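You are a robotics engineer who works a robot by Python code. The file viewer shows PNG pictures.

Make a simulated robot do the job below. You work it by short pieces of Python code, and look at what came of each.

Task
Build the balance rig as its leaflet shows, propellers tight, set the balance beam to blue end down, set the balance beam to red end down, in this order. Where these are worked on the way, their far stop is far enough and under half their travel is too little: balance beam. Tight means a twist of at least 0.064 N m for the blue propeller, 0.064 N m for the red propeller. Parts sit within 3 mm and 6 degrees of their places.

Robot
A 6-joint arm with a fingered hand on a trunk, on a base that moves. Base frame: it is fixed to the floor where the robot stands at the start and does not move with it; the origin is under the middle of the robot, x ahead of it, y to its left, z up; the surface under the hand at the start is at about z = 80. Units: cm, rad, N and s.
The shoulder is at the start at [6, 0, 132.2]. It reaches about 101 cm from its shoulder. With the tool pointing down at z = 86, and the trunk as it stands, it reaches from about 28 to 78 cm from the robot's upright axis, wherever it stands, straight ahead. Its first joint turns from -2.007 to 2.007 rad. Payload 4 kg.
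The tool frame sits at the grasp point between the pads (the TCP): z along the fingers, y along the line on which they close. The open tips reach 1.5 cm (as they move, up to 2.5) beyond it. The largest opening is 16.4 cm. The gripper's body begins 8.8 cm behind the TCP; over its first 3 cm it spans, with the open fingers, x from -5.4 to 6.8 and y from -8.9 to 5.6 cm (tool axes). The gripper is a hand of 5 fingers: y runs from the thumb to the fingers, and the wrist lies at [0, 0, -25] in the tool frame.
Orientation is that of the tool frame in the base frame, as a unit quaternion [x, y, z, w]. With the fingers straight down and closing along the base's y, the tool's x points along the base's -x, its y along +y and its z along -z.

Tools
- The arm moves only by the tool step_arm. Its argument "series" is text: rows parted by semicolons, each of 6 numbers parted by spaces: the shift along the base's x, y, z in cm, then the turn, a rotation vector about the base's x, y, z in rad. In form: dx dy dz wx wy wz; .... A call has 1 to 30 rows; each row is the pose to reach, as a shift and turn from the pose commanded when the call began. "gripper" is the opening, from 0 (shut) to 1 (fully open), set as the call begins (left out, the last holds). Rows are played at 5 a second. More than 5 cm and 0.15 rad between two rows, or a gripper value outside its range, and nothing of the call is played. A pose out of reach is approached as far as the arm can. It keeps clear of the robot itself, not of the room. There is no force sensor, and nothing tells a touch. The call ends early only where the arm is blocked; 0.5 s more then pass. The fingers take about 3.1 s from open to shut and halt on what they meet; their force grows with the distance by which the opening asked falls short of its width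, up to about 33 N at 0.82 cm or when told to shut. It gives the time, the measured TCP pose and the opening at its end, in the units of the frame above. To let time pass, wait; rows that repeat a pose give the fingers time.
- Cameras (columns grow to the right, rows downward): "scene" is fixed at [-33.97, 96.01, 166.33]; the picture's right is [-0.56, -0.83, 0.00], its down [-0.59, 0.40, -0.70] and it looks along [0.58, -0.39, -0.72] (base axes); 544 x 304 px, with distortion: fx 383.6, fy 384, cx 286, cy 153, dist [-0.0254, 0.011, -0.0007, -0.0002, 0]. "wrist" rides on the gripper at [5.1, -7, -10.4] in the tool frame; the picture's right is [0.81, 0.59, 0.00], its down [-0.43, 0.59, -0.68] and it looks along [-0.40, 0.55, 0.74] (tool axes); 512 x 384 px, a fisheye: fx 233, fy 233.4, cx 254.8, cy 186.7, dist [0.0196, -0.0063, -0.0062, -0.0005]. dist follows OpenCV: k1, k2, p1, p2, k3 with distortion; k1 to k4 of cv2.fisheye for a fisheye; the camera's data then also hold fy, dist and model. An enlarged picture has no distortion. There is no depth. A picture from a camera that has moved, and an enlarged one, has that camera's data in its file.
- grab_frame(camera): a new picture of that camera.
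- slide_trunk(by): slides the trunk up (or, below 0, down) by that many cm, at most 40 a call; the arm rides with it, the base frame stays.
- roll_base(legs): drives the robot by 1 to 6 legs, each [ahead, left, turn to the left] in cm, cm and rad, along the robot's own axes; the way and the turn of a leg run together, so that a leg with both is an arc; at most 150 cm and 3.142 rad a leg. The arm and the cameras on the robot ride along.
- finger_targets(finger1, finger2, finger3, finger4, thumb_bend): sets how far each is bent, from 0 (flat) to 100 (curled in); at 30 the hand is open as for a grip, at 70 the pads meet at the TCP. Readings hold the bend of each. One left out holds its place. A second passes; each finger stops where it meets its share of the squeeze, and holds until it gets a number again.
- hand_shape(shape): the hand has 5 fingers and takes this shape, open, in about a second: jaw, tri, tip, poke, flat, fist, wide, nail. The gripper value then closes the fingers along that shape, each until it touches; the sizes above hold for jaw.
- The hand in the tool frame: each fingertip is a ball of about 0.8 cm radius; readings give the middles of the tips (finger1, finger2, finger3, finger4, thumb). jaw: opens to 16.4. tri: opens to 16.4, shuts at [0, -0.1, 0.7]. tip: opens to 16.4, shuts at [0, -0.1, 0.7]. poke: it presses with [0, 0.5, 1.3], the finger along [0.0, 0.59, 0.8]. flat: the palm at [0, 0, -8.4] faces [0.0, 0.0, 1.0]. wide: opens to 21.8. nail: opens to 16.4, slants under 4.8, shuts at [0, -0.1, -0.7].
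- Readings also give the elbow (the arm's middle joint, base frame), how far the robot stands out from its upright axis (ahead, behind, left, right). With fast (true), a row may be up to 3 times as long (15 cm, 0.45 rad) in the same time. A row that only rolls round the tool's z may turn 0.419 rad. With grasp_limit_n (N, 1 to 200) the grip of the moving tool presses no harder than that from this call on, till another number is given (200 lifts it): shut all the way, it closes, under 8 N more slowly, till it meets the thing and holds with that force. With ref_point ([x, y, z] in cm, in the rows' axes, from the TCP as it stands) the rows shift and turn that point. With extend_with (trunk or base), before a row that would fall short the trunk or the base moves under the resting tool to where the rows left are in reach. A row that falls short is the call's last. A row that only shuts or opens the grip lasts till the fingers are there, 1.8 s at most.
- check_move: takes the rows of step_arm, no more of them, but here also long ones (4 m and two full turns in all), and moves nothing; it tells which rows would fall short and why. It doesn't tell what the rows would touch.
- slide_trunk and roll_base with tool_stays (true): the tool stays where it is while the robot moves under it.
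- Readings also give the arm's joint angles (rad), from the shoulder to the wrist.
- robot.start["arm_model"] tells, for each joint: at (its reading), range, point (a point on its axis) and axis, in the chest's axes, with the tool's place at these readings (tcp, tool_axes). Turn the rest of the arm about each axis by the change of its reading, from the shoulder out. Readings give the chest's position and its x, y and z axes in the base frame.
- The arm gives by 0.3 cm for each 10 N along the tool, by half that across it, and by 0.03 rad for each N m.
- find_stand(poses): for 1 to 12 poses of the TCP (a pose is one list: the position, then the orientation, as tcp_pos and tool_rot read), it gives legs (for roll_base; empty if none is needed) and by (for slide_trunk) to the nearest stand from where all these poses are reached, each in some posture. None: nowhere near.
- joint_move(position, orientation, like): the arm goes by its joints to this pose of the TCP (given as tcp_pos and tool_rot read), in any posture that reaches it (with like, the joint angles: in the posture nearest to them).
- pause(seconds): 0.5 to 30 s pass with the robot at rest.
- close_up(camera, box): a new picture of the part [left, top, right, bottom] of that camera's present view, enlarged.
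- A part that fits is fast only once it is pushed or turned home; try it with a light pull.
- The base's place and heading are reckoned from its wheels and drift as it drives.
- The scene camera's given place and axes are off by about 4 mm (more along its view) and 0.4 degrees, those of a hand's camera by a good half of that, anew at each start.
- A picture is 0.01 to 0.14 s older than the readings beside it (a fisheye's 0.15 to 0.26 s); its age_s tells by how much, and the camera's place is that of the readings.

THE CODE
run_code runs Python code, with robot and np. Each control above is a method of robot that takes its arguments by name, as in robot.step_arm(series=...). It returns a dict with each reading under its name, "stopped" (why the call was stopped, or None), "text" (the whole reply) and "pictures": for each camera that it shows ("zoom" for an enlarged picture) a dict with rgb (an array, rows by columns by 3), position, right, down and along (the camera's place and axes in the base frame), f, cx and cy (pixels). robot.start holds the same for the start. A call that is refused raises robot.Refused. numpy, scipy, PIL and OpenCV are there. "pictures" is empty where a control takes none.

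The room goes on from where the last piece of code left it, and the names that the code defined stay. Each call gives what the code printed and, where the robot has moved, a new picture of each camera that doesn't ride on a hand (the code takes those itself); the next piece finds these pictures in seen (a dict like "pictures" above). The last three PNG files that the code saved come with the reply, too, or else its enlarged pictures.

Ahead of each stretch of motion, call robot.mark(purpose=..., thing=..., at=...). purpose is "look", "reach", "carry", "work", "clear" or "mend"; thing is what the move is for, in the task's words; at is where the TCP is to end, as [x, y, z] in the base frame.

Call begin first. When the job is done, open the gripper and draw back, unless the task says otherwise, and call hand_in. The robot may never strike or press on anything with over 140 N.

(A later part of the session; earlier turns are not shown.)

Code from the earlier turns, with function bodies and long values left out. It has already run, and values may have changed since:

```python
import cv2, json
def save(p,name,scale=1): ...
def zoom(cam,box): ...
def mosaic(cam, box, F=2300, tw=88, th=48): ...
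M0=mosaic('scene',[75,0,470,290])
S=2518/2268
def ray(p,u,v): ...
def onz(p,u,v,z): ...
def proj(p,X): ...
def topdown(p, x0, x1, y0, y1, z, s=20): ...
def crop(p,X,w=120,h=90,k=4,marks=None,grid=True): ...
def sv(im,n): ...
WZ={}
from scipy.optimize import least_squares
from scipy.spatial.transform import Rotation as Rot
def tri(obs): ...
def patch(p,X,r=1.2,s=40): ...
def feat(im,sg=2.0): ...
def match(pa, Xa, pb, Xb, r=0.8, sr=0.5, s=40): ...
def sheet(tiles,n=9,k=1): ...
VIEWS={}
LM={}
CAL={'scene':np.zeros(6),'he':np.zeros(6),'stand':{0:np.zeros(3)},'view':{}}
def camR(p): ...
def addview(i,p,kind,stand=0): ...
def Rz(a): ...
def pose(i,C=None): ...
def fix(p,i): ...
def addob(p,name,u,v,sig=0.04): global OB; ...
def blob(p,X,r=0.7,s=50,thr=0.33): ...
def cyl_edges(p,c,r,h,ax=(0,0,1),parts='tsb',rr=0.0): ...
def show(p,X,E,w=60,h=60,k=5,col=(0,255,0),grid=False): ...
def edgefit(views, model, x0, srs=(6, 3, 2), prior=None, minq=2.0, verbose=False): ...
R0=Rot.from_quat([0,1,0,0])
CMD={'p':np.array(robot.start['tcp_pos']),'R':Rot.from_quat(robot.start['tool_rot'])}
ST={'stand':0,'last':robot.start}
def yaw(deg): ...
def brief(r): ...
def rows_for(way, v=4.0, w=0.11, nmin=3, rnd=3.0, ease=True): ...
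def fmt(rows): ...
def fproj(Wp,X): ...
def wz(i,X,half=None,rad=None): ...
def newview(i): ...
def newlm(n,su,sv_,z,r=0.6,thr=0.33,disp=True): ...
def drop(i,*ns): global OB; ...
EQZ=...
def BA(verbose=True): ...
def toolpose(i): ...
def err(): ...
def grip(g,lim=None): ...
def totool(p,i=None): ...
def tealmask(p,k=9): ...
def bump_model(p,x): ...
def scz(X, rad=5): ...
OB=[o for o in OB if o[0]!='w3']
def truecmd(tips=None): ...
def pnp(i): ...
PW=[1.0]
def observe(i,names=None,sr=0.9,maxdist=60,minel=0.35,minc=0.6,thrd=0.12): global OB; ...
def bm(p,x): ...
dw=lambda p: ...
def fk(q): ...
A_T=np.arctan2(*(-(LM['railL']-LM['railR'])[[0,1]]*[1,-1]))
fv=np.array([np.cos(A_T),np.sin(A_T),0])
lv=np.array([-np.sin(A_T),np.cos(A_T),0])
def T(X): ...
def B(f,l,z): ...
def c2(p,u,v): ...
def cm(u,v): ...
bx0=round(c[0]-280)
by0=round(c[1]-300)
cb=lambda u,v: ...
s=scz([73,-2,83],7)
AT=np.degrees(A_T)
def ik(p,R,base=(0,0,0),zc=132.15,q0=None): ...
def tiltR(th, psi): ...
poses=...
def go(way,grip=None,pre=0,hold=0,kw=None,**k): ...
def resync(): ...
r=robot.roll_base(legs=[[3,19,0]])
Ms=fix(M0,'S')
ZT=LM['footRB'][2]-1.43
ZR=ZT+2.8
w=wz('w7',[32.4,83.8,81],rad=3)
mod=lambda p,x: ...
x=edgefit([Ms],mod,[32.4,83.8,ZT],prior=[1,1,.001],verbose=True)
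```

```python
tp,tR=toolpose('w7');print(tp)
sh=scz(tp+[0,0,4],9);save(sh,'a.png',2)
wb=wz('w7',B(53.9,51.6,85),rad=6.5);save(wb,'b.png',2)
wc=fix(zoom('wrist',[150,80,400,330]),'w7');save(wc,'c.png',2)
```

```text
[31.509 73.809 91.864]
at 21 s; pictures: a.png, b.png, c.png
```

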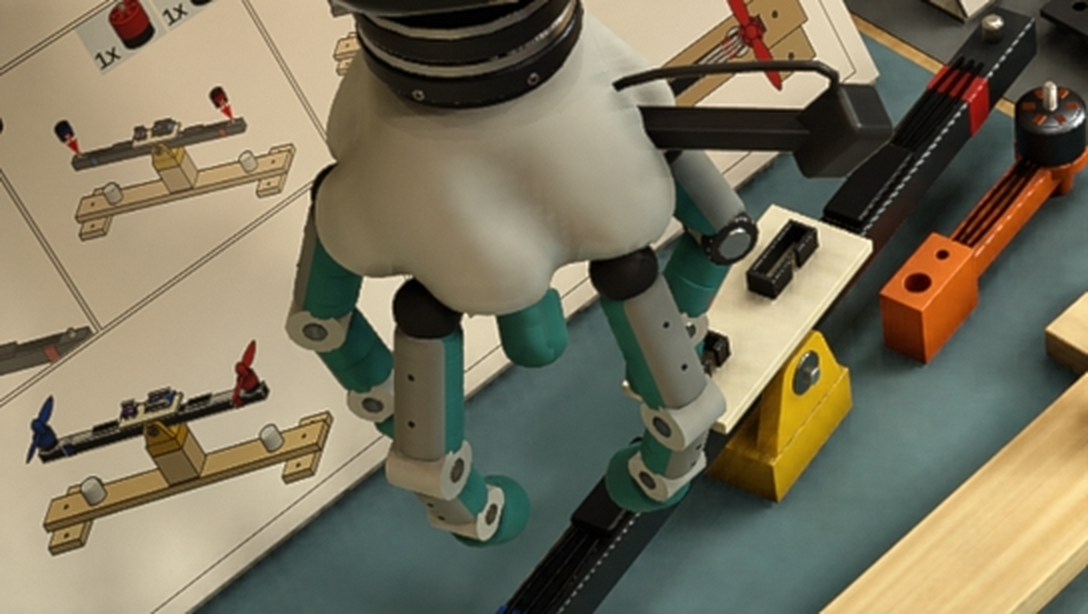

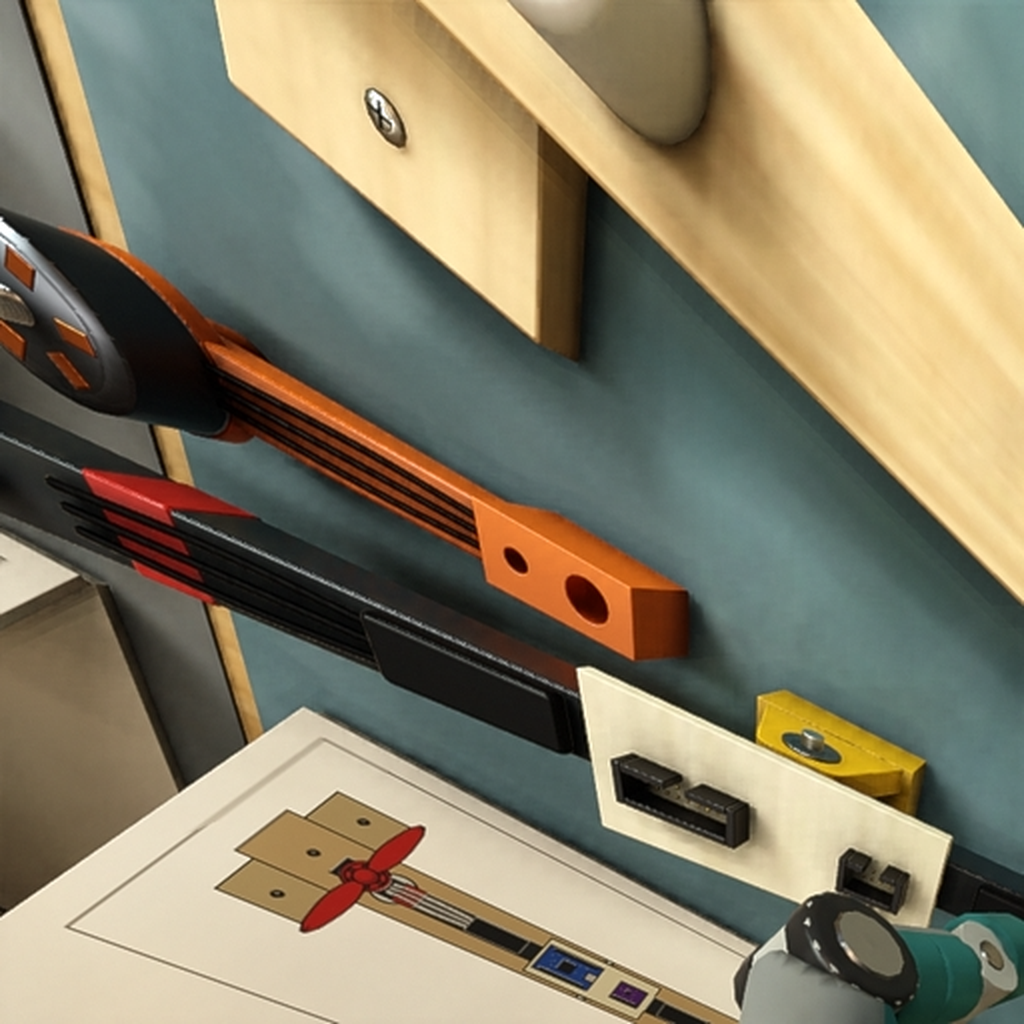

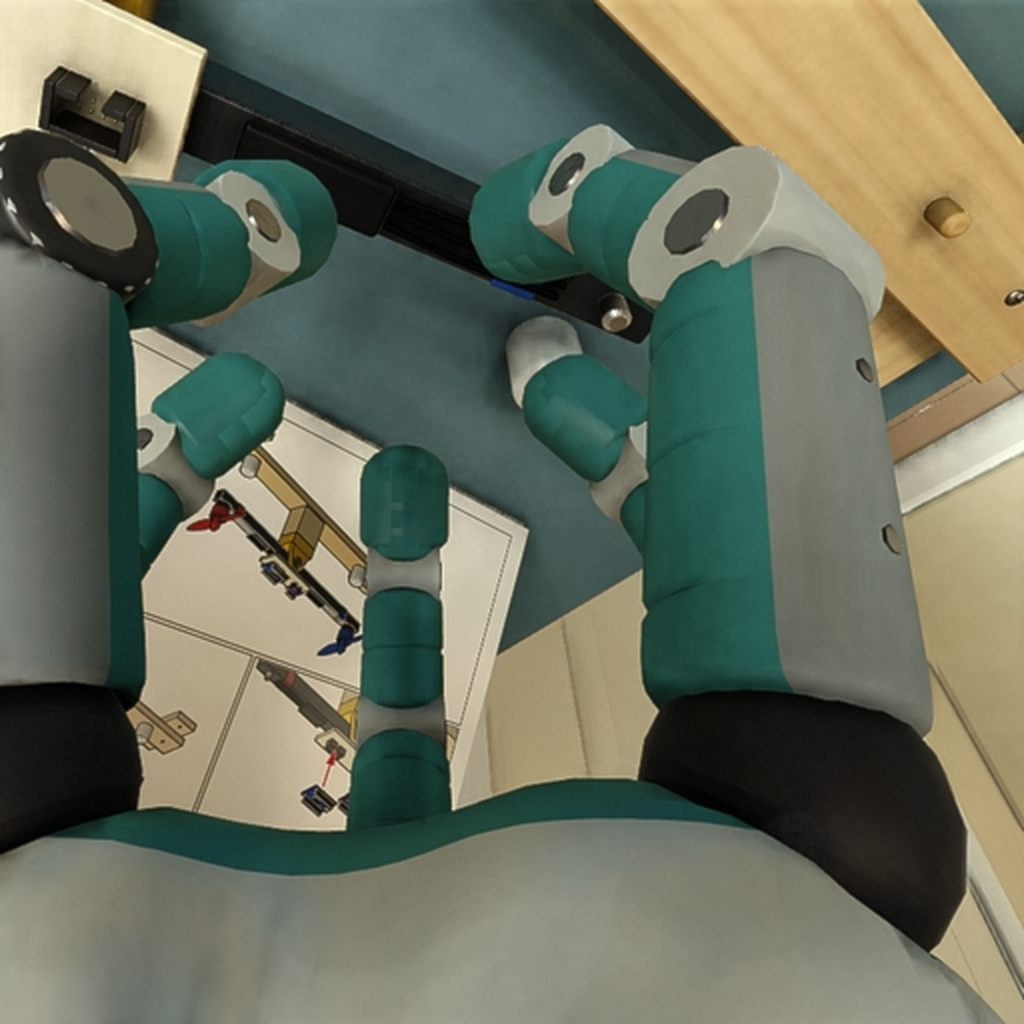

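```python
tp,tR=toolpose('w7');sh=fix(sh,'S');wc=fix(wc,'w7');wb=fix(wb,'w7')
ANG=np.radians([-18,54,126,198,270])
def fpt(k,r,z,t): a=ANG[k];return tp+tR.apply([r*np.cos(a)-t*np.sin(a),r*np.sin(a)+t*np.cos(a),z])
for nm,obs in {'PIP':[(sh,2,-1,316,331),(sh,1,-1,457,469),(sh,0,1,661,427),(wc,0,-1,696,220)],'DIP':[(sh,2,-1,373,404),(sh,1,-1,494,517),(sh,0,1,648,482),(wc,0,-1,567,173),(wc,4,1,263,220)],'MCP':[(sh,1,0,427,310),(sh,0,0,623,273)]}.items():
    f=lambda x:np.concatenate([proj(p,fpt(k,x[0],x[1],sg*x[2]))-[(u-.5)/2,(v-.5)/2] for p,k,sg,u,v in obs])
    s_=least_squares(f,[5,-3,1]);print(nm,s_.x,s_.fun)
Ms=fix(M0,'S');cb=lambda u,v:(Ms,bx0+(u-.5)/2,by0+(v-.5)/2)
BP={}
for n,a,b in [('deck RF',c2(wb,578,668),cb(712,379)),('deck RB',c2(wb,602,826),cb(574,330)),('deck BF',c2(wb,950,838),cb(508,640)),('blue stud top',c2(wc,619,321),cb(133,993)),('beam blue back top',c2(wc,640,342),cb(66,1055)),('axle front',c2(wb,810,744),cb(629,565)),('br blue front top',c2(wb,922,766),cb(575,683)),('br red front top',c2(wb,757,700),cb(678,556)),('sockR BF top',c2(wb,737,822),cb(571,433)),('sockR RB top',c2(wb,616,800),cb(597,350))]:
    X,res=tri([a,b]);BP[n]=X;print(n,T(X),res)
```

```text
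PIP [ 5.947 -4.04   0.948] [10.328 -2.116 10.306 -4.519  4.462 -4.073  3.041 -4.145]
DIP [ 4.6   -0.819  0.69 ] [ 14.944  -4.403   7.272  -9.784   3.377  -8.105  -0.291   5.839  -3.939 -18.483]
MCP [ 4.593 -8.561  1.   ] [ 9.075 -1.057  8.613 -2.476]
deck RF [52.969 46.766 85.947] [0.043 0.043]
deck RB [56.713 47.692 86.099] [0.041 0.041]
deck BF [51.024 55.868 85.756] [0. 0.]
blue stud top [50.408 68.214 85.509] [0.014 0.014]
beam blue back top [50.859 69.916 84.65 ] [0.006 0.006]
axle front [51.931 51.158 83.693] [0.08 0.08]
br blue front top [50.819 54.094 82.759] [0.084 0.084]
br red front top [52.648 48.834 81.524] [0.056 0.056]
sockR BF top [53.314 51.246 87.523] [0.087 0.087]
sockR RB top [55.366 48.196 86.601] [0.009 0.009]
at 21 s; pictures: none, as the robot has not moved
```

```python
def ball(p,X,r,n=20):
    v=X-p['position'];v/=np.linalg.norm(v);a=np.cross(v,[0,0,1.]);a/=np.linalg.norm(a);b=np.cross(v,a);t=np.linspace(0,2*np.pi,n,endpoint=False)
    return X+r*(np.outer(np.cos(t),a)+np.outer(np.sin(t),b))
E=lambda p:[ball(p,fpt(k,3.44,0.68,0),0.8) for k in range(5)]+[ball(p,fpt(k,4.6,-8.5,0),0.9) for k in range(5)]
sv(show(sh,tp+[0,0,4],E(sh),200,150,3),'a.png')
sv(show(wc,tp,E(wc),256,256,2),'b.png')
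print(sh['f'],sh['cx'],sh['cy'],proj(sh,tp))
```

```text
1650.6 591.2 133.9 [281.435 199.497]
at 21 s; pictures: a.png, b.png
```

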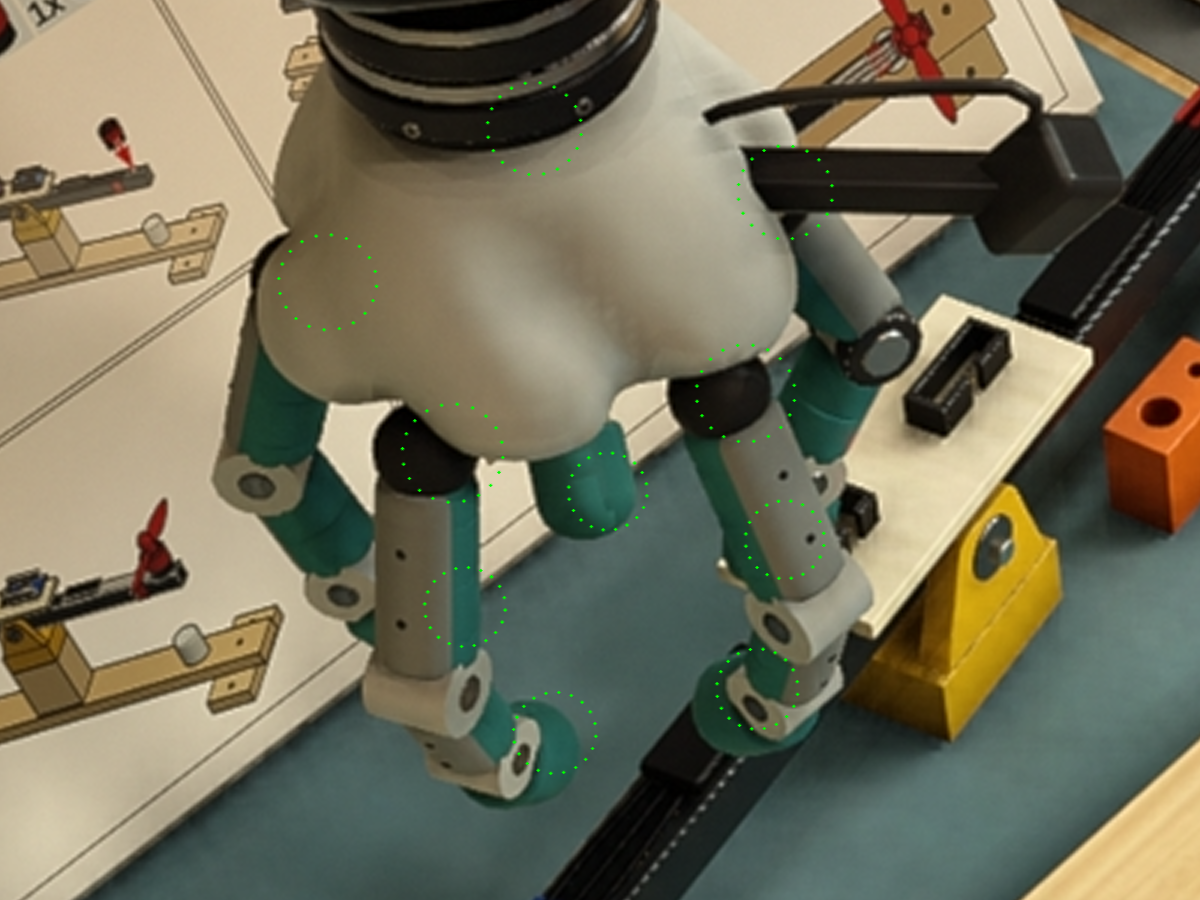

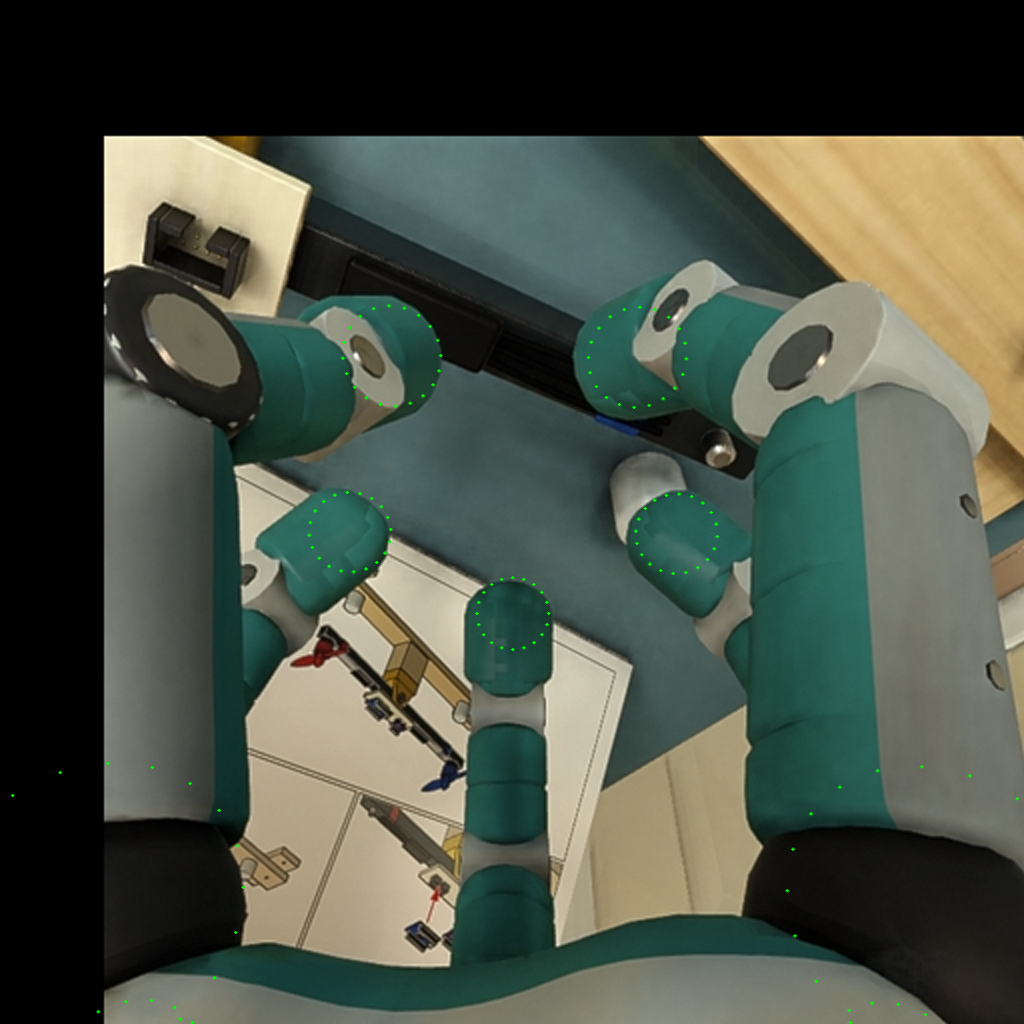

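```python
obsF={'PIP':[(sh,2,-1,316,331),(sh,1,-1,457,469),(sh,0,1,661,427),(wc,0,-1,696,220)],'DIP':[(sh,2,-1,373,404),(sh,1,-1,494,517),(sh,0,1,648,482),(wc,0,-1,567,173),(wc,4,1,263,220),(wc,3,1,146,437)],'MCP':[(sh,1,0,427,310),(sh,0,0,623,273)]}
def f(x):
    d=tR.apply(x[:3]);r=[]
    for j,nm in enumerate(obsF):
        y=x[3+3*j:6+3*j]
        for p,k,sg,u,v in obsF[nm]:
            X=fpt(k,y[0],y[1],sg*y[2])+d;r.append((proj(p,X)-[(u-.5)/2,(v-.5)/2])*((X-p['position'])@p['along'])/p['f'])
    # fingertips' outer rims in the wrist picture give no height: keep a weak prior
    r.append([x[2]*0.1,(x[11]-1)*.01]);return np.concatenate(r)
s_=least_squares(f,[0,0,0,6,-4,1,4.6,-.8,.8,4.6,-8.5,1]);print(s_.x,s_.fun.round(2))
ang=[];
for nm in obsF:
    pass
X,res=tri([c2(sh,736,240),c2(wc,88,203)]);print('thumb PIP disc: scene sees the outer?',tR.inv().apply(X-tp),res)
X,res=tri([c2(sh,667,324),c2(wc,892,538)]);print('f1 screw a',tR.inv().apply(X-tp),res)
X,res=tri([c2(sh,682,367),c2(wc,864,369)]);print('f1 screw b',tR.inv().apply(X-tp),res)
```

```text
[-0.279  0.407 -0.     6.146 -3.766  0.913  4.922 -0.542  0.849  4.6   -8.43   1.   ] [-0.03  0.04  0.    0.06 -0.04  0.02  0.04  0.11  0.1   0.03 -0.04 -0.12 -0.14 -0.05  0.    0.18 -0.1  -0.51  0.06  0.12  0.02  0.04  0.01 -0.04 -0.    0.  ]
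thumb PIP disc: scene sees the outer? [ 0.485 -6.111 -3.726] [0.038 0.038]
f1 screw a [ 5.389 -1.529 -7.124] [0.001 0.001]
f1 screw b [ 5.833 -1.621 -5.661] [0.038 0.038]
at 21 s; pictures: none, as the robot has not moved
```

```python
s4=scz([28.4,55.2,85]);tp4,tR4=toolpose('w4')
def fpt2(tp,tR,k,r,z,t): a=ANG[k];return tp+tR.apply([r*np.cos(a)-t*np.sin(a),r*np.sin(a)+t*np.cos(a),z])
for (k,u,v) in [(1,468,140),(0,710,88)]:
    X=fpt2(tp4,tR4,k,4.6,-8.43,0);print((proj(s4,X)-[(u-.5)/2,(v-.5)/2])*((X-s4['position'])@s4['along'])/s4['f'])
for (k,u,v) in [(1,427,310),(0,623,273)]:
    X=fpt2(tp,tR,k,4.6,-8.43,0);print((proj(sh,X)-[(u-.5)/2,(v-.5)/2])*((X-sh['position'])@sh['along'])/sh['f'])
v=VIEWS['w7'];print(v['tcp'],v['pos'],v['rot'].inv().apply(v['pos']-v['tcp']),(tR*R0.inv()).as_rotvec())
print([ (o[1]) for o in OB if o[0]=='w7'],T(LM['oh1']),T(LM['oh2']))
w=wz('w7',B(43.1,59.8,83),rad=3.5)
E=lambda p:sum([cyl_edges(p,[*B(43.11,l,0)[:2],ZR],r_,1.1) for l,r_ in[(61.07,.5),(58.47,.35)]],[])
sv(show(w,B(43.1,59.8,83),E(w),256,256,2),'a.png')
```

```text
[0.202 0.134]
[0.139 0.185]
[0.516 0.037]
[ 0.499 -0.043]
[31.62 73.7  91.87] [ 26.62  66.73 102.27] [  5.021  -6.949 -10.404] [ 0.002  0.002 -0.001]
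['oh1', 'oh2', 'footLF', 'railL'] [53.132 43.229 82.359] [52.882 44.809 82.356]
at 21 s; pictures: a.png
```

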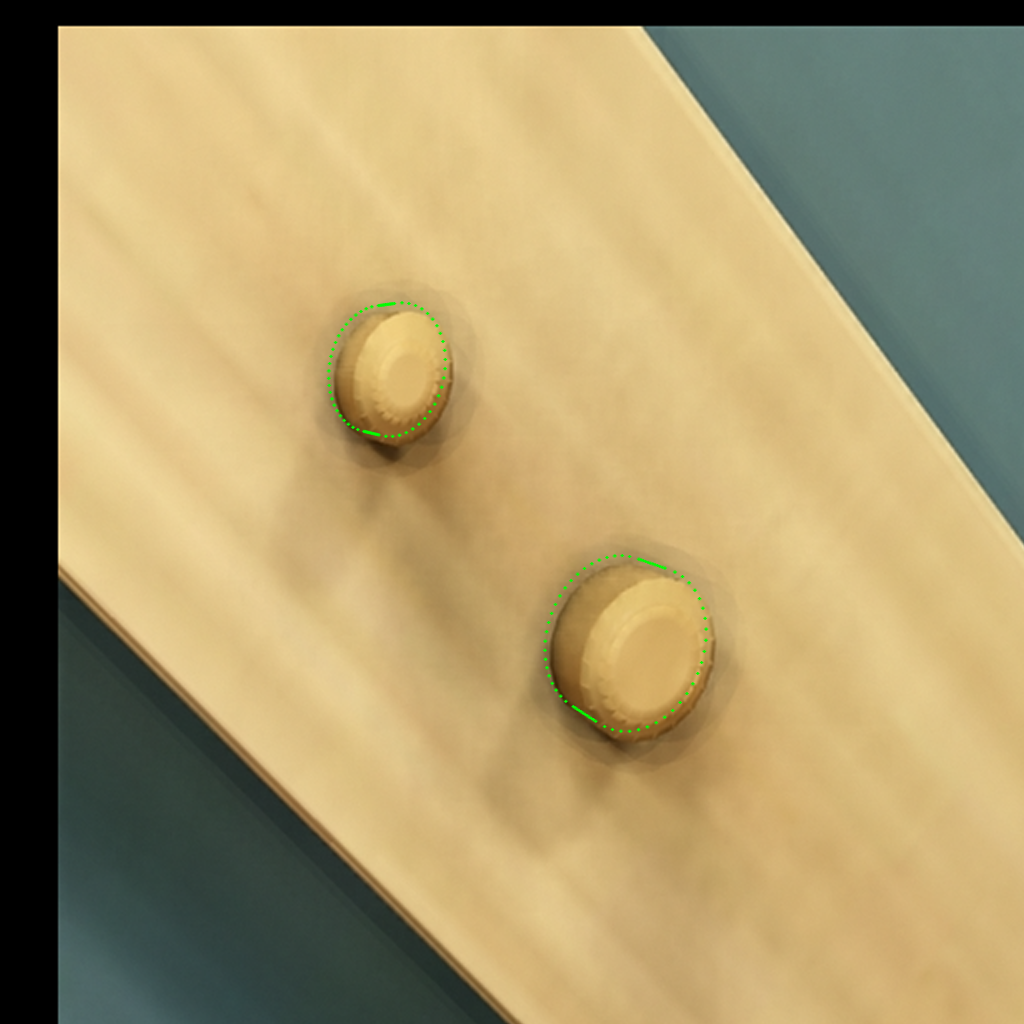

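```python
for i in VIEWS:
    v=VIEWS[i]
    if 'tcp' in v: print(i,v['rot'].inv().apply(v['pos']-v['tcp']),Rot.from_matrix(v['rot'].inv().as_matrix()@v['R']).as_rotvec())
newview('w8');print(VIEWS['w8']['pos'],VIEWS['w7']['pos'],np.abs(VIEWS['w8']['rgb'].astype(int)-VIEWS['w7']['rgb']).mean())
sv(observe('w8',minel=0.3,minc=0.5),'a.png')
sh2=scz(tp+[0,0,4],9)
print(cv2.phaseCorrelate(sh['rgb'][50:250,140:380,1].astype(np.float32),sh2['rgb'][50:250,140:380,1].astype(np.float32)))
```

```text
w1 [  5.071  -6.971 -10.252] [-0.722 -0.233  0.598]
w2 [  5.12   -7.038 -10.392] [-0.718 -0.232  0.6  ]
w3 [  4.993  -7.097 -10.433] [-0.72  -0.231  0.599]
w4 [  5.181  -7.109 -10.358] [-0.719 -0.234  0.6  ]
w5 [  5.041  -7.059 -10.288] [-0.721 -0.232  0.601]
w6 [  5.152  -7.039 -10.257] [-0.72  -0.235  0.599]
w7 [  5.021  -6.949 -10.404] [-0.721 -0.232  0.598]
[ 26.62  66.73 102.27] [ 26.62  66.73 102.27] 9.138415866427952
pnp w8 [ 0.003 -0.007 -0.012] [ 0.07  -0.009  0.192] {'oh1': 0.0, 'oh2': 0.0, 'footLF': 0.0, 'railL': 0.0}
((0.004451646805009091, 0.0013131318654870938), 0.9904270719289779)
at 21 s; pictures: a.png
```

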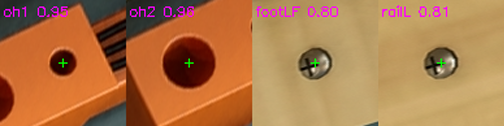

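```python
OB=[o for o in OB if o[0]!='w8']
CT=np.array([5.1,-7.03,-10.4]);RCT=Rot.from_rotvec([-0.7200,-0.2328,0.5993])
def toolpose(i):
    pos,R=pose(i);c=CAL['he'];Rt=Rot.from_matrix(R)*(RCT*Rot.from_rotvec(c[3:])).inv()
    return pos-Rt.apply(CT+RCT.apply(c[:3])),Rt
tp,tR=toolpose('w7');sh=fix(sh,'S');wc=fix(wc,'w7')
def capm(p,x):
    E=[]
    for k in ([0,1,3] if p['vid']=='S' else range(5)):
        a=ANG[k];u=tR.apply([-0.7*np.cos(a),-0.7*np.sin(a),0.714])
        c=fpt(k,3.44,0.68,0)+tR.apply(x[:3])-u*x[4]
        v=c-p['position'];v/=np.linalg.norm(v);e1=u-v*(u@v);e1/=np.linalg.norm(e1);e2=np.cross(v,e1);t=np.linspace(-1.3,1.3,16)
        E.append(c+x[3]*(np.outer(np.cos(t),e1)+np.outer(np.sin(t),e2)))
    return E
x=edgefit([sh,wc],capm,[-.2,.3,.25,.88,.1],srs=(4,3,2),verbose=True)
sv(np.hstack([show(sh,tp,capm(sh,x),100,100,4),show(wc,tp,capm(wc,x),200,200,2)]),'a.png')
```

```text
fit [-0.343  0.258  0.759  1.062  0.456] rms 0.68
at 21 s; pictures: a.png
```

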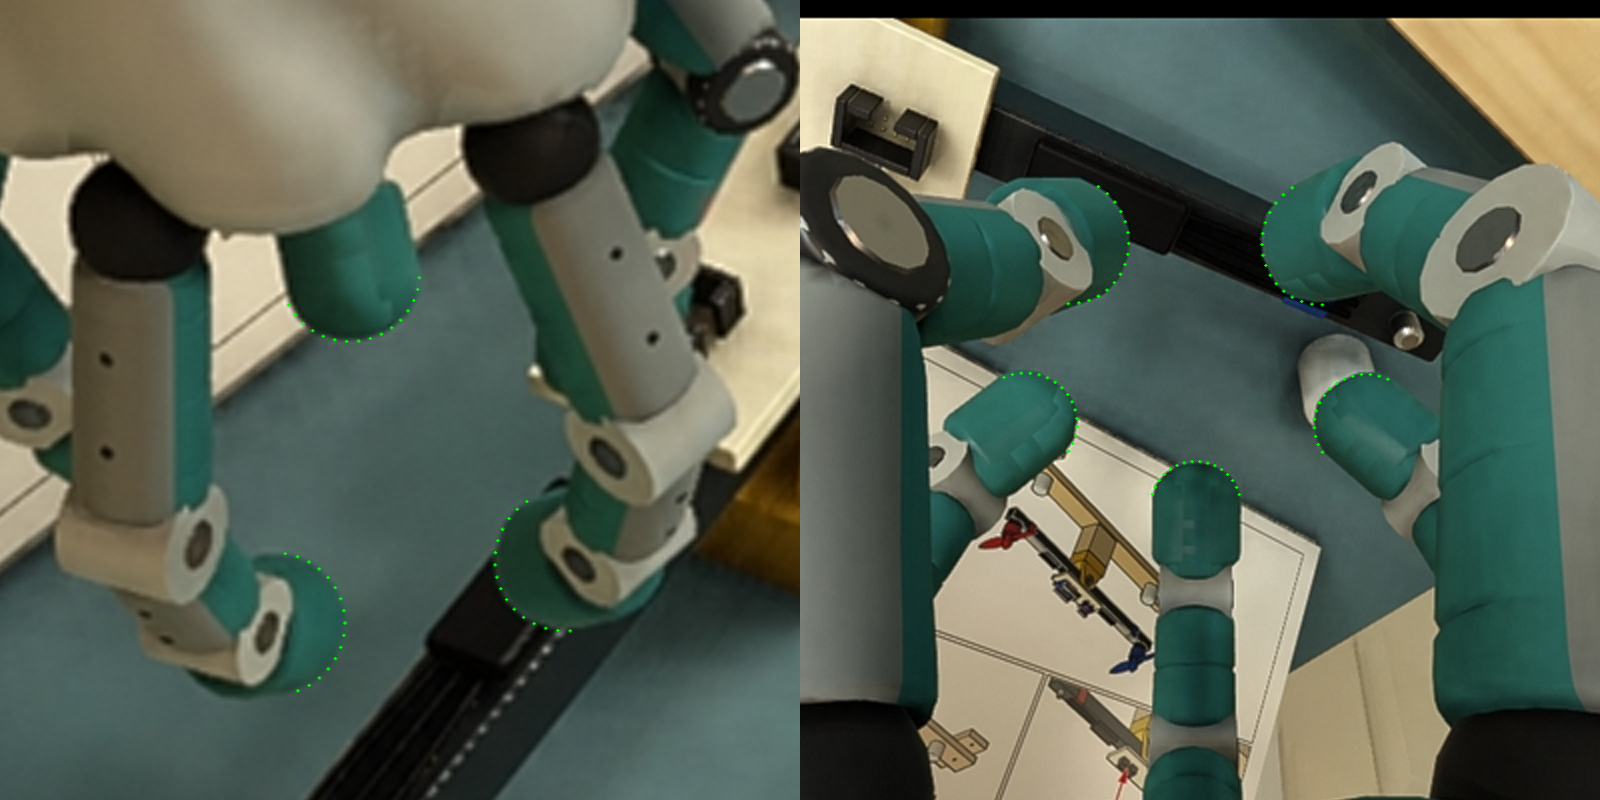

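```python
HE0=np.array([0.26,-0.22,-0.40]);HES=np.array([.06,.06,.05])
def BA(verbose=True):
    names=sorted({o[1] for o in OB if sum(q[1]==o[1] for q in OB)>=2 or any(o[1] in g for g in EQZ)})
    obs=[o for o in OB if o[1] in names]
    wv=[i for i in VIEWS if VIEWS[i]['kind']=='wrist' and any(o[0]==i for o in obs)]
    st=[s for s in CAL['stand'] if s!=0]
    x0=np.concatenate([CAL['scene'],CAL['he']]+[CAL['stand'][s] for s in st]+[CAL['view'].get(i,np.zeros(6)) for i in wv]+[LM[n] for n in names])
    def un(x):
        C={'scene':x[:6],'he':x[6:12],'stand':{0:np.zeros(3)},'view':{}};k=12
        for s in st: C['stand'][s]=x[k:k+3];k+=3
        for i in wv: C['view'][i]=x[k:k+6];k+=6
        return C,x[k:].reshape(-1,3)
    vi=['S']+wv;oi=np.array([vi.index(o[0]) for o in obs]);li=np.array([names.index(o[1]) for o in obs]);D=np.array([o[2] for o in obs]);sg=np.array([o[3] for o in obs])
    G=[[names.index(n) for n in g if n in names] for g in EQZ]
    def f(x,raw=False):
        C,L=un(x);P=[pose(i,C) for i in vi];pos=np.array([p[0] for p in P])[oi];R=np.array([p[1] for p in P])[oi]
        e=np.cross(L[li]-pos,np.einsum('nij,nj->ni',R,D))
        if raw: return np.linalg.norm(e,axis=1)
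        e=e/sg[:,None];nn=np.linalg.norm(e,axis=1,keepdims=True);e=e/np.sqrt(np.sqrt(1+(nn/2)**2))
        r=[e.ravel(),C['scene']/[.4,.4,.7,.005,.005,.005],(RCT.apply(C['he'][:3])-HE0)/HES,C['he'][3:]/.004]
        r+=[C['stand'][s]/[3,3,.05] for s in st]+[C['view'][i]/[.1,.1,.1,.0025,.0025,.0025] for i in wv]
        for g in G:
            if len(g)>1: z=L[g,2];r.append((z-z.mean())/0.02)
        return np.concatenate(r)
    s=least_squares(f,x0,x_scale='jac',max_nfev=15)
    C,L=un(s.x);CAL.update(C)
    for n,X in zip(names,L): LM[n]=X.copy()
    e=f(s.x,True)
    if verbose:
        print('scene',C['scene'][:3],C['scene'][3:]*1000,'he',RCT.apply(C['he'][:3]),C['he'][3:]*1000,'stands',C['stand'])
        for i in wv[-3:]: print(' view',i,C['view'][i][:3],C['view'][i][3:]*1000)
        print('rms',np.sqrt((e**2).mean()),'worst',[(obs[k][0],obs[k][1],round(float(e[k]),2)) for k in np.argsort(-e)[:4]])
    frame()
def frame():
    global A_T,AT,fv,lv,ZT,ZR,RC,Ms
    d=LM['railL']-LM['railR'];A_T=np.arctan2(-d[0],d[1]);AT=np.degrees(A_T)
    fv=np.array([np.cos(A_T),np.sin(A_T),0]);lv=np.array([-np.sin(A_T),np.cos(A_T),0])
    ZT=LM['footRB'][2]-1.43;ZR=ZT+2.8;RC=(LM['railL']+LM['railR'])/2;RC[2]=ZR;Ms=fix(M0,'S')
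BA();print(ZT,ZR,T(RC),AT,toolpose('w7')[0])
mod=lambda p,x: cyl_edges(p,[x[0],x[1],x[2]],1.4,2.5)
BL=edgefit([Ms],mod,[32.1,83.6,ZT],prior=[1,1,.001],verbose=True)
# finger model: spheres (r,z,radius) for a given tip radius
def fingerpts(rt):
    k=rt-3.44
    J=np.array([[rt+0.3,0.7,1.06],[4.9+k*0.9,-0.9,1.15],[6.15+k*0.55,-4.1,1.3],[4.6,-8.8,1.1]])
    return np.vstack([J[i]+(J[i+1]-J[i])*t for i in range(3) for t in np.linspace(0,1,6)])
def handspheres(p,R,rt,fing=range(5)):
    F=fingerpts(rt);o=[]
    for k in fing: o.append(np.c_[p+R.apply(np.c_[F[:,0]*np.cos(ANG[k]),F[:,0]*np.sin(ANG[k]),F[:,1]]),F[:,2]])
    return np.vstack(o)
def boxdist(Sx,c,Rb,h):
    q=np.abs((Sx[:,:3]-c)@Rb)-h
    return (np.linalg.norm(np.maximum(q,0),axis=1)+np.minimum(q.max(1),0)-Sx[:,3]).min()
wc=fix(wc,'w7');wa=fix(WZ['a'],'w0');cb=lambda u,v:(Ms,bx0+(u-.5)/2,by0+(v-.5)/2)
sb=tri([c2(wc,619,321),cb(133,993)])[0];sr_=tri([c2(wa,99,884),cb(880,72)])[0];print(T(sb),T(sr_),np.linalg.norm(sb-sr_))
bc=(sb+sr_)/2;bl=(sb-sr_)/np.linalg.norm(sb-sr_);byaw=np.arctan2(-bl[0],bl[1]);print(T(bc),np.degrees(byaw)-AT)
for op in (5.2,4.2,3.8):
    print(op,[(ps,round(min(boxdist(handspheres(np.array([BL[0],BL[1],ZT+2.5+dz]),yaw(ps),op/2+.8),np.array([bc[0],bc[1],ZT+4.3]),Rz(byaw),np.array([.9,18.6,.9])) for dz in (0,1,2,3,4)),2)) for ps in range(-24,13,4)])
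```

```text
scene [ 0.133 -0.006 -0.255] [-0.493  3.521  2.823] he [ 0.257 -0.218 -0.399] [-0.233 -0.95  -5.97 ] stands {0: array([0., 0., 0.]), 1: array([-0.189,  0.143, -0.001])}
 view w5 [-0.043 -0.022  0.001] [-0.506 -0.103  0.882]
 view w6 [ 0.016 -0.007  0.001] [-0.117 -0.222  0.221]
 view w7 [-0.     0.    -0.011] [-0.013 -0.057 -0.014]
rms 0.00820485257911841 worst [('w3', 'op4', 0.02), ('w1', 'gB', 0.02), ('w3', 'wa', 0.02), ('w3', 'gB', 0.02)]
79.9796084109685 82.77960841096849 [42.849 59.675 82.78 ] 16.722528899782716 [31.566 73.91  91.866]
fit [32.099 83.611 79.98 ] rms 0.53
[50.102 68.106 85.891] [57.204 35.128 85.86 ] 33.73428635704785
[53.653 51.617 85.876] 12.151899666962098
5.2 [(-24, np.float64(-1.22)), (-20, np.float64(-1.12)), (-16, np.float64(-0.92)), (-12, np.float64(-0.64)), (-8, np.float64(-0.34)), (-4, np.float64(-0.05)), (0, np.float64(-0.34)), (4, np.float64(-0.64)), (8, np.float64(-0.99)), (12, np.float64(-1.37))]
4.2 [(-24, np.float64(-1.11)), (-20, np.float64(-0.92)), (-16, np.float64(-0.68)), (-12, np.float64(-0.42)), (-8, np.float64(-0.13)), (-4, np.float64(-0.08)), (0, np.float64(-0.38)), (4, np.float64(-0.67)), (8, np.float64(-1.01)), (12, np.float64(-1.36))]
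3.8 [(-24, np.float64(-1.03)), (-20, np.float64(-0.83)), (-16, np.float64(-0.59)), (-12, np.float64(-0.33)), (-8, np.float64(-0.05)), (-4, np.float64(-0.1)), (0, np.float64(-0.39)), (4, np.float64(-0.69)), (8, np.float64(-1.02)), (12, np.float64(-1.36))]
at 21 s; pictures: none, as the robot has not moved
```

```python
def w2r(X):
    s=CAL['stand'][ST['stand']];return Rz(-s[2])@(np.asarray(X,float)-[s[0],s[1],0])
def R2r(R): return Rot.from_rotvec([0,0,-CAL['stand'][ST['stand']][2]])*R
tgt=np.array([BL[0]+0.25,BL[1]+0.2,ZT+2.45])
r=go([(w2r(tgt+[0,0,7]),yaw(-6)),(w2r(tgt),None)],grip=0.265,v=2.5,rnd=2.5)
newview('w9');sv(observe('w9'),'c.png');print(toolpose('w9')[0],tgt)
save(scz(tgt+[0,0,1],6),'a.png',2);save(dict(rgb=VIEWS['w9']['rgb']),'b.png',2)
```

```text
t 23.3 tcp [32.51, 83.67, 82.48] err [ 0.051 -0.028  0.05 ] [10.191  3.47  -1.287] open 4.36 stopped None
  q [-1.22, 1.48, 0.0, 0.813, 0.01, 0.838, -0.25] bend [59.0, 60.0, 60.0, 59.0, 59.0] chest [3.19, 19.24, 132.17]
pnp w9 [ 0.056  0.109 -0.036] [ 1.453 -1.808 -1.787] {'railL': 0.01, 'footLB': 0.01}
[32.39  83.894 82.416] [32.349 83.811 82.43 ]
at 23 s; pictures: scene, c.png, a.png, b.png
```

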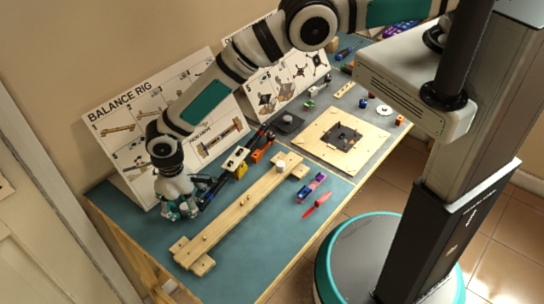

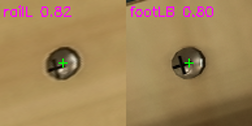

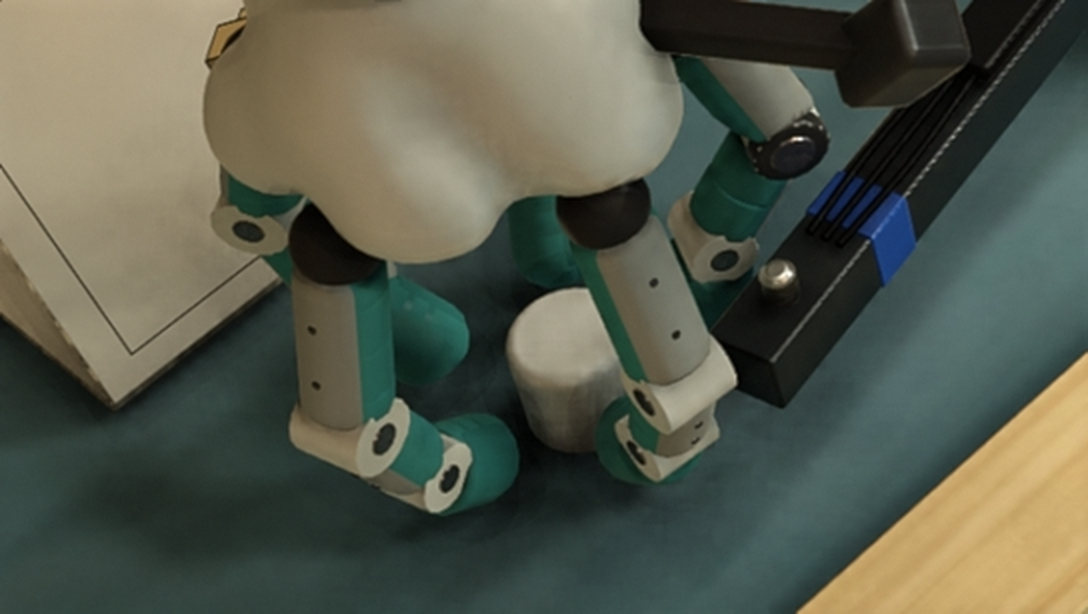

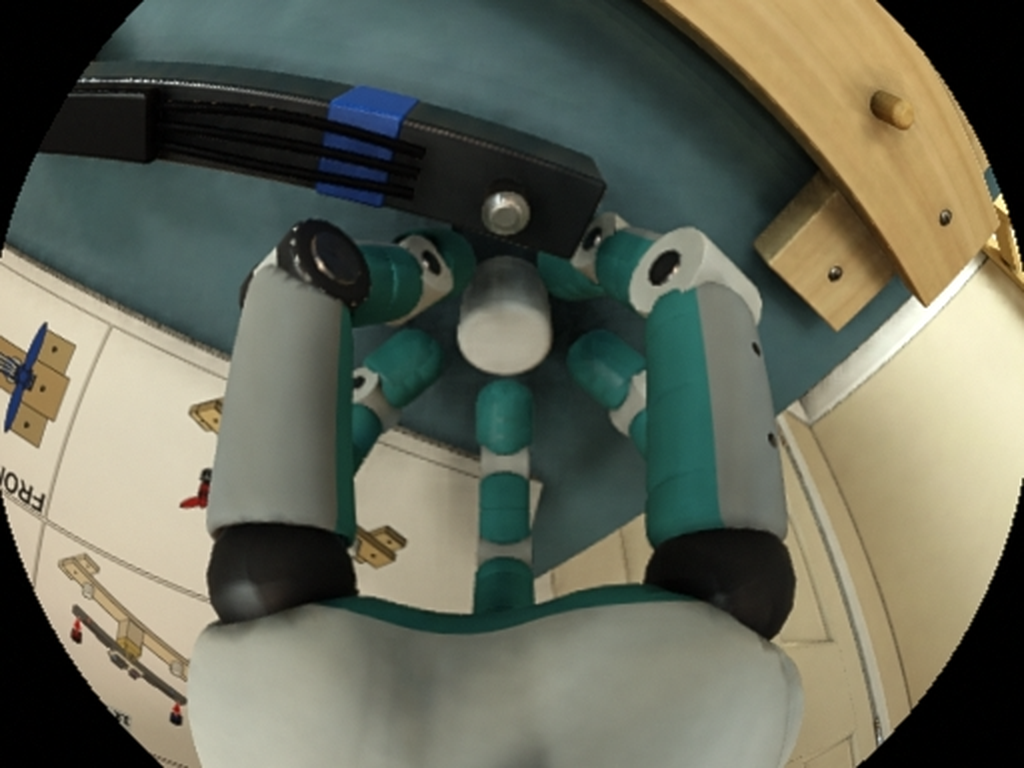

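```python
r=grip(0,25)
DL=RC+15*lv;print(DL)
robot.mark(purpose='carry',thing='second white bumper',at=(DL+[0,0,2.45]).round(1).tolist())
p=CMD['p']
r=go([(p+[0.2,0.2,8.5],None),(w2r(DL+[0,0,8.2]),yaw(5)),(w2r(DL+[0,0,4.3]),None)],v=2.5,rnd=2)
newview('w10');sv(observe('w10'),'c.png');tp,tR=toolpose('w10');print(tp,DL)
s=scz(DL+[0,0,2]);w=wz('w10',DL+[0,0,1.5],rad=4)
def bm(p,x):
    E=cyl_edges(p,x[:3],1.4,2.5,[x[3],x[4],1])
    if p['vid']=='S': return [E[0],E[2][9:],E[3][9:]]
    E[1]=E[1][10:14];E[2]=E[2][8:];E[3]=E[3][8:];return E
x=edgefit([s,w],bm,[*(tp-[0,0,2.45]),0,0],prior=[1,1,1,.015,.015],verbose=True)
dw=lambda p: cyl_edges(p,DL,.4,1.0,parts='b')
sv(np.hstack([show(s,x[:3]+[0,0,1],bm(s,x)+dw(s),70,70,5),show(w,x[:3]+[0,0,1],bm(w,x)+dw(w),175,175,2)]),'a.png')
```

```text
t 24.6 tcp [32.5, 83.68, 82.43] err [ 0.041 -0.018  0.   ] [10.191  3.47  -1.287] open 2.44 stopped None
  q [-1.222, 1.48, 0.0, 0.812, 0.01, 0.84, -0.25] bend [65.0, 66.0, 65.0, 64.0, 63.0] chest [3.19, 19.25, 132.16]
  tips [[1.84, -0.63, 0.74], [0.98, 1.41, 0.64], [-1.21, 1.42, 0.57], [-1.88, -0.57, 0.74], [-0.01, -2.12, 0.57]]
[19.55  83.846 82.78 ]
t 27.6 tcp [19.55, 83.72, 86.96] err [-0.11  -0.002 -0.12 ] [ 3.822  4.171 -5.23 ] open 2.51 stopped None
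  q [-1.407, 1.265, 0.0, 1.121, 0.009, 0.747, -0.253] bend [65.0, 66.0, 66.0, 65.0, 63.0] chest [3.15, 19.27, 132.2]
Traceback (most recent call last):
  File "code40", line 7, in <module>
    newview('w10');sv(observe('w10'),'c.png');tp,tR=toolpose('w10');print(tp,DL)
                      ~~~~~~~^^^^^^^
  File "code21", line 30, in observe
    e=pnp(i);bad=[n for n in e if e[n]>0.13]
  File "code21", line 8, in pnp
    s=least_squares(f,CAL['view'].get(i,np.zeros(6)),x_scale='jac');f(s.x);pos,R=pose(i)
  File "code21", line 6, in f
    e=np.array([np.cross(LM[o[1]]-pos,R@o[2])/o[3] for o in obs]);nn=np.linalg.norm(e,axis=1,keepdims=True)
                                                                     ~~~~~~~~~~~~~~^^^^^^^^^^^^^^^^^^^^^^^^
numpy.exceptions.AxisError: axis 1 is out of bounds for array of dimension 1
at 28 s; pictures: scene, 209_zoom.png, 210_zoom.png, 211_zoom.png
```

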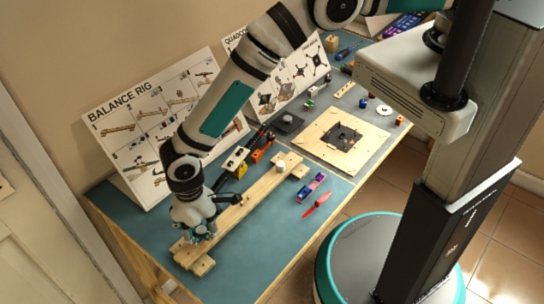

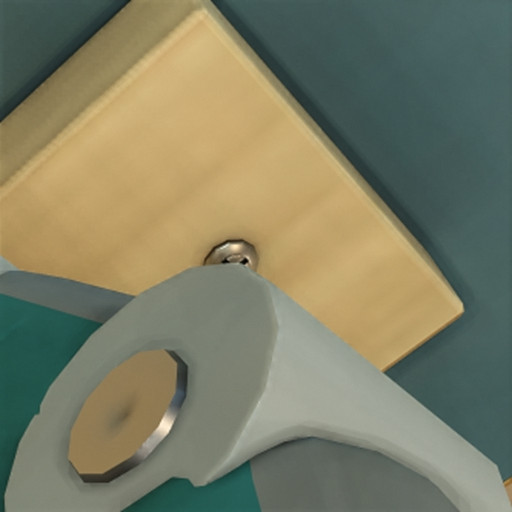

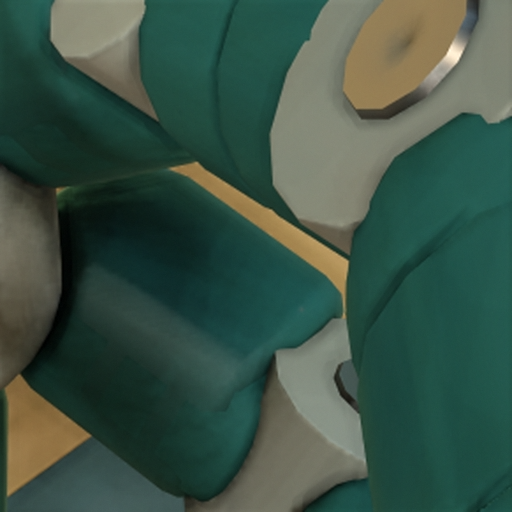

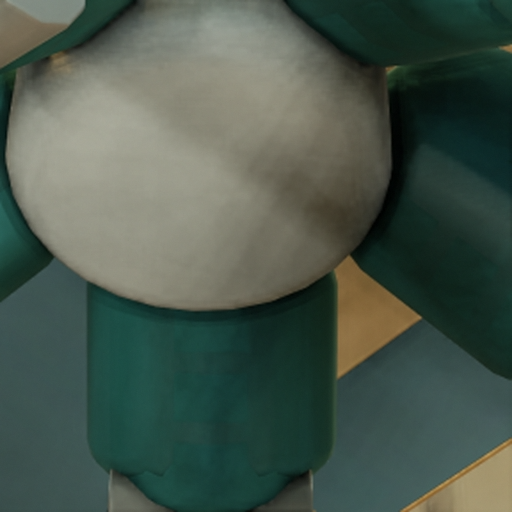

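```python
def seg(a,b,n=None,m=0.25):
    a=np.asarray(a,float);b=np.asarray(b,float);L=np.linalg.norm(b-a);n=n or max(int(L/0.35),4);t=np.linspace(m/L,1-m/L,n);return a+np.outer(t,b-a)
def rail_edges(p,d):
    hw,hl,fw,f0,f1=d;E=[];P=lambda f,l,z: RC+f*fv+l*lv+[0,0,z-2.8]
    for s in(1,-1):
        E.append(seg(P(s*hw,-hl,2.76),P(s*hw,hl,2.76),100));E.append(seg(P(-hw,s*hl,2.76),P(hw,s*hl,2.76),12))
        for t in(1,-1):
            E.append(seg(P(t*fw,s*f0,1.36),P(t*fw,s*f1,1.36),12))
            for f_ in(f0,f1): E.append(seg(P(t*(hw+1),s*f_,1.36),P(t*fw,s*f_,1.36),8))
    return E
def sil(p,E,d):
    # keep the top edges that are outlines (the far ones); for near ones use the lower edge
    hw,hl,fw,f0,f1=d;o=[];c=np.array(p['position'])
    for e in E:
        m=e.mean(0);q=T(m)-T(RC);t=e[-1]-e[0];alongl=abs(t@lv)>abs(t@fv)
        n=fv*np.sign(q[0]) if alongl else lv*np.sign(q[1])*(-1 if abs(abs(q[1])-f0)<0.01 else 1)
        if (c-m)@n<0: o.append(e)
        else: o.append(e-[0,0,1.33])
    return o
tp=None
RD0=[2.4,22.9,5.8,17.4,21.9]
V=[Ms,fix(WZ['a'],'w0'),fix(WZ['e'],'w0')]
RD=edgefit([Ms],lambda p,d: sil(p,rail_edges(p,d),d),RD0,srs=(8,4,2),verbose=True)
sv(show(Ms,RC,sil(Ms,rail_edges(Ms,RD),RD),480,420,1),'a.png')
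save(dict(rgb=VIEWS['w10']['rgb']),'b.png',2)
```

```text
fit [ 2.354 22.999  5.704 17.159 21.625] rms 0.5
at 28 s; pictures: a.png, b.png
```

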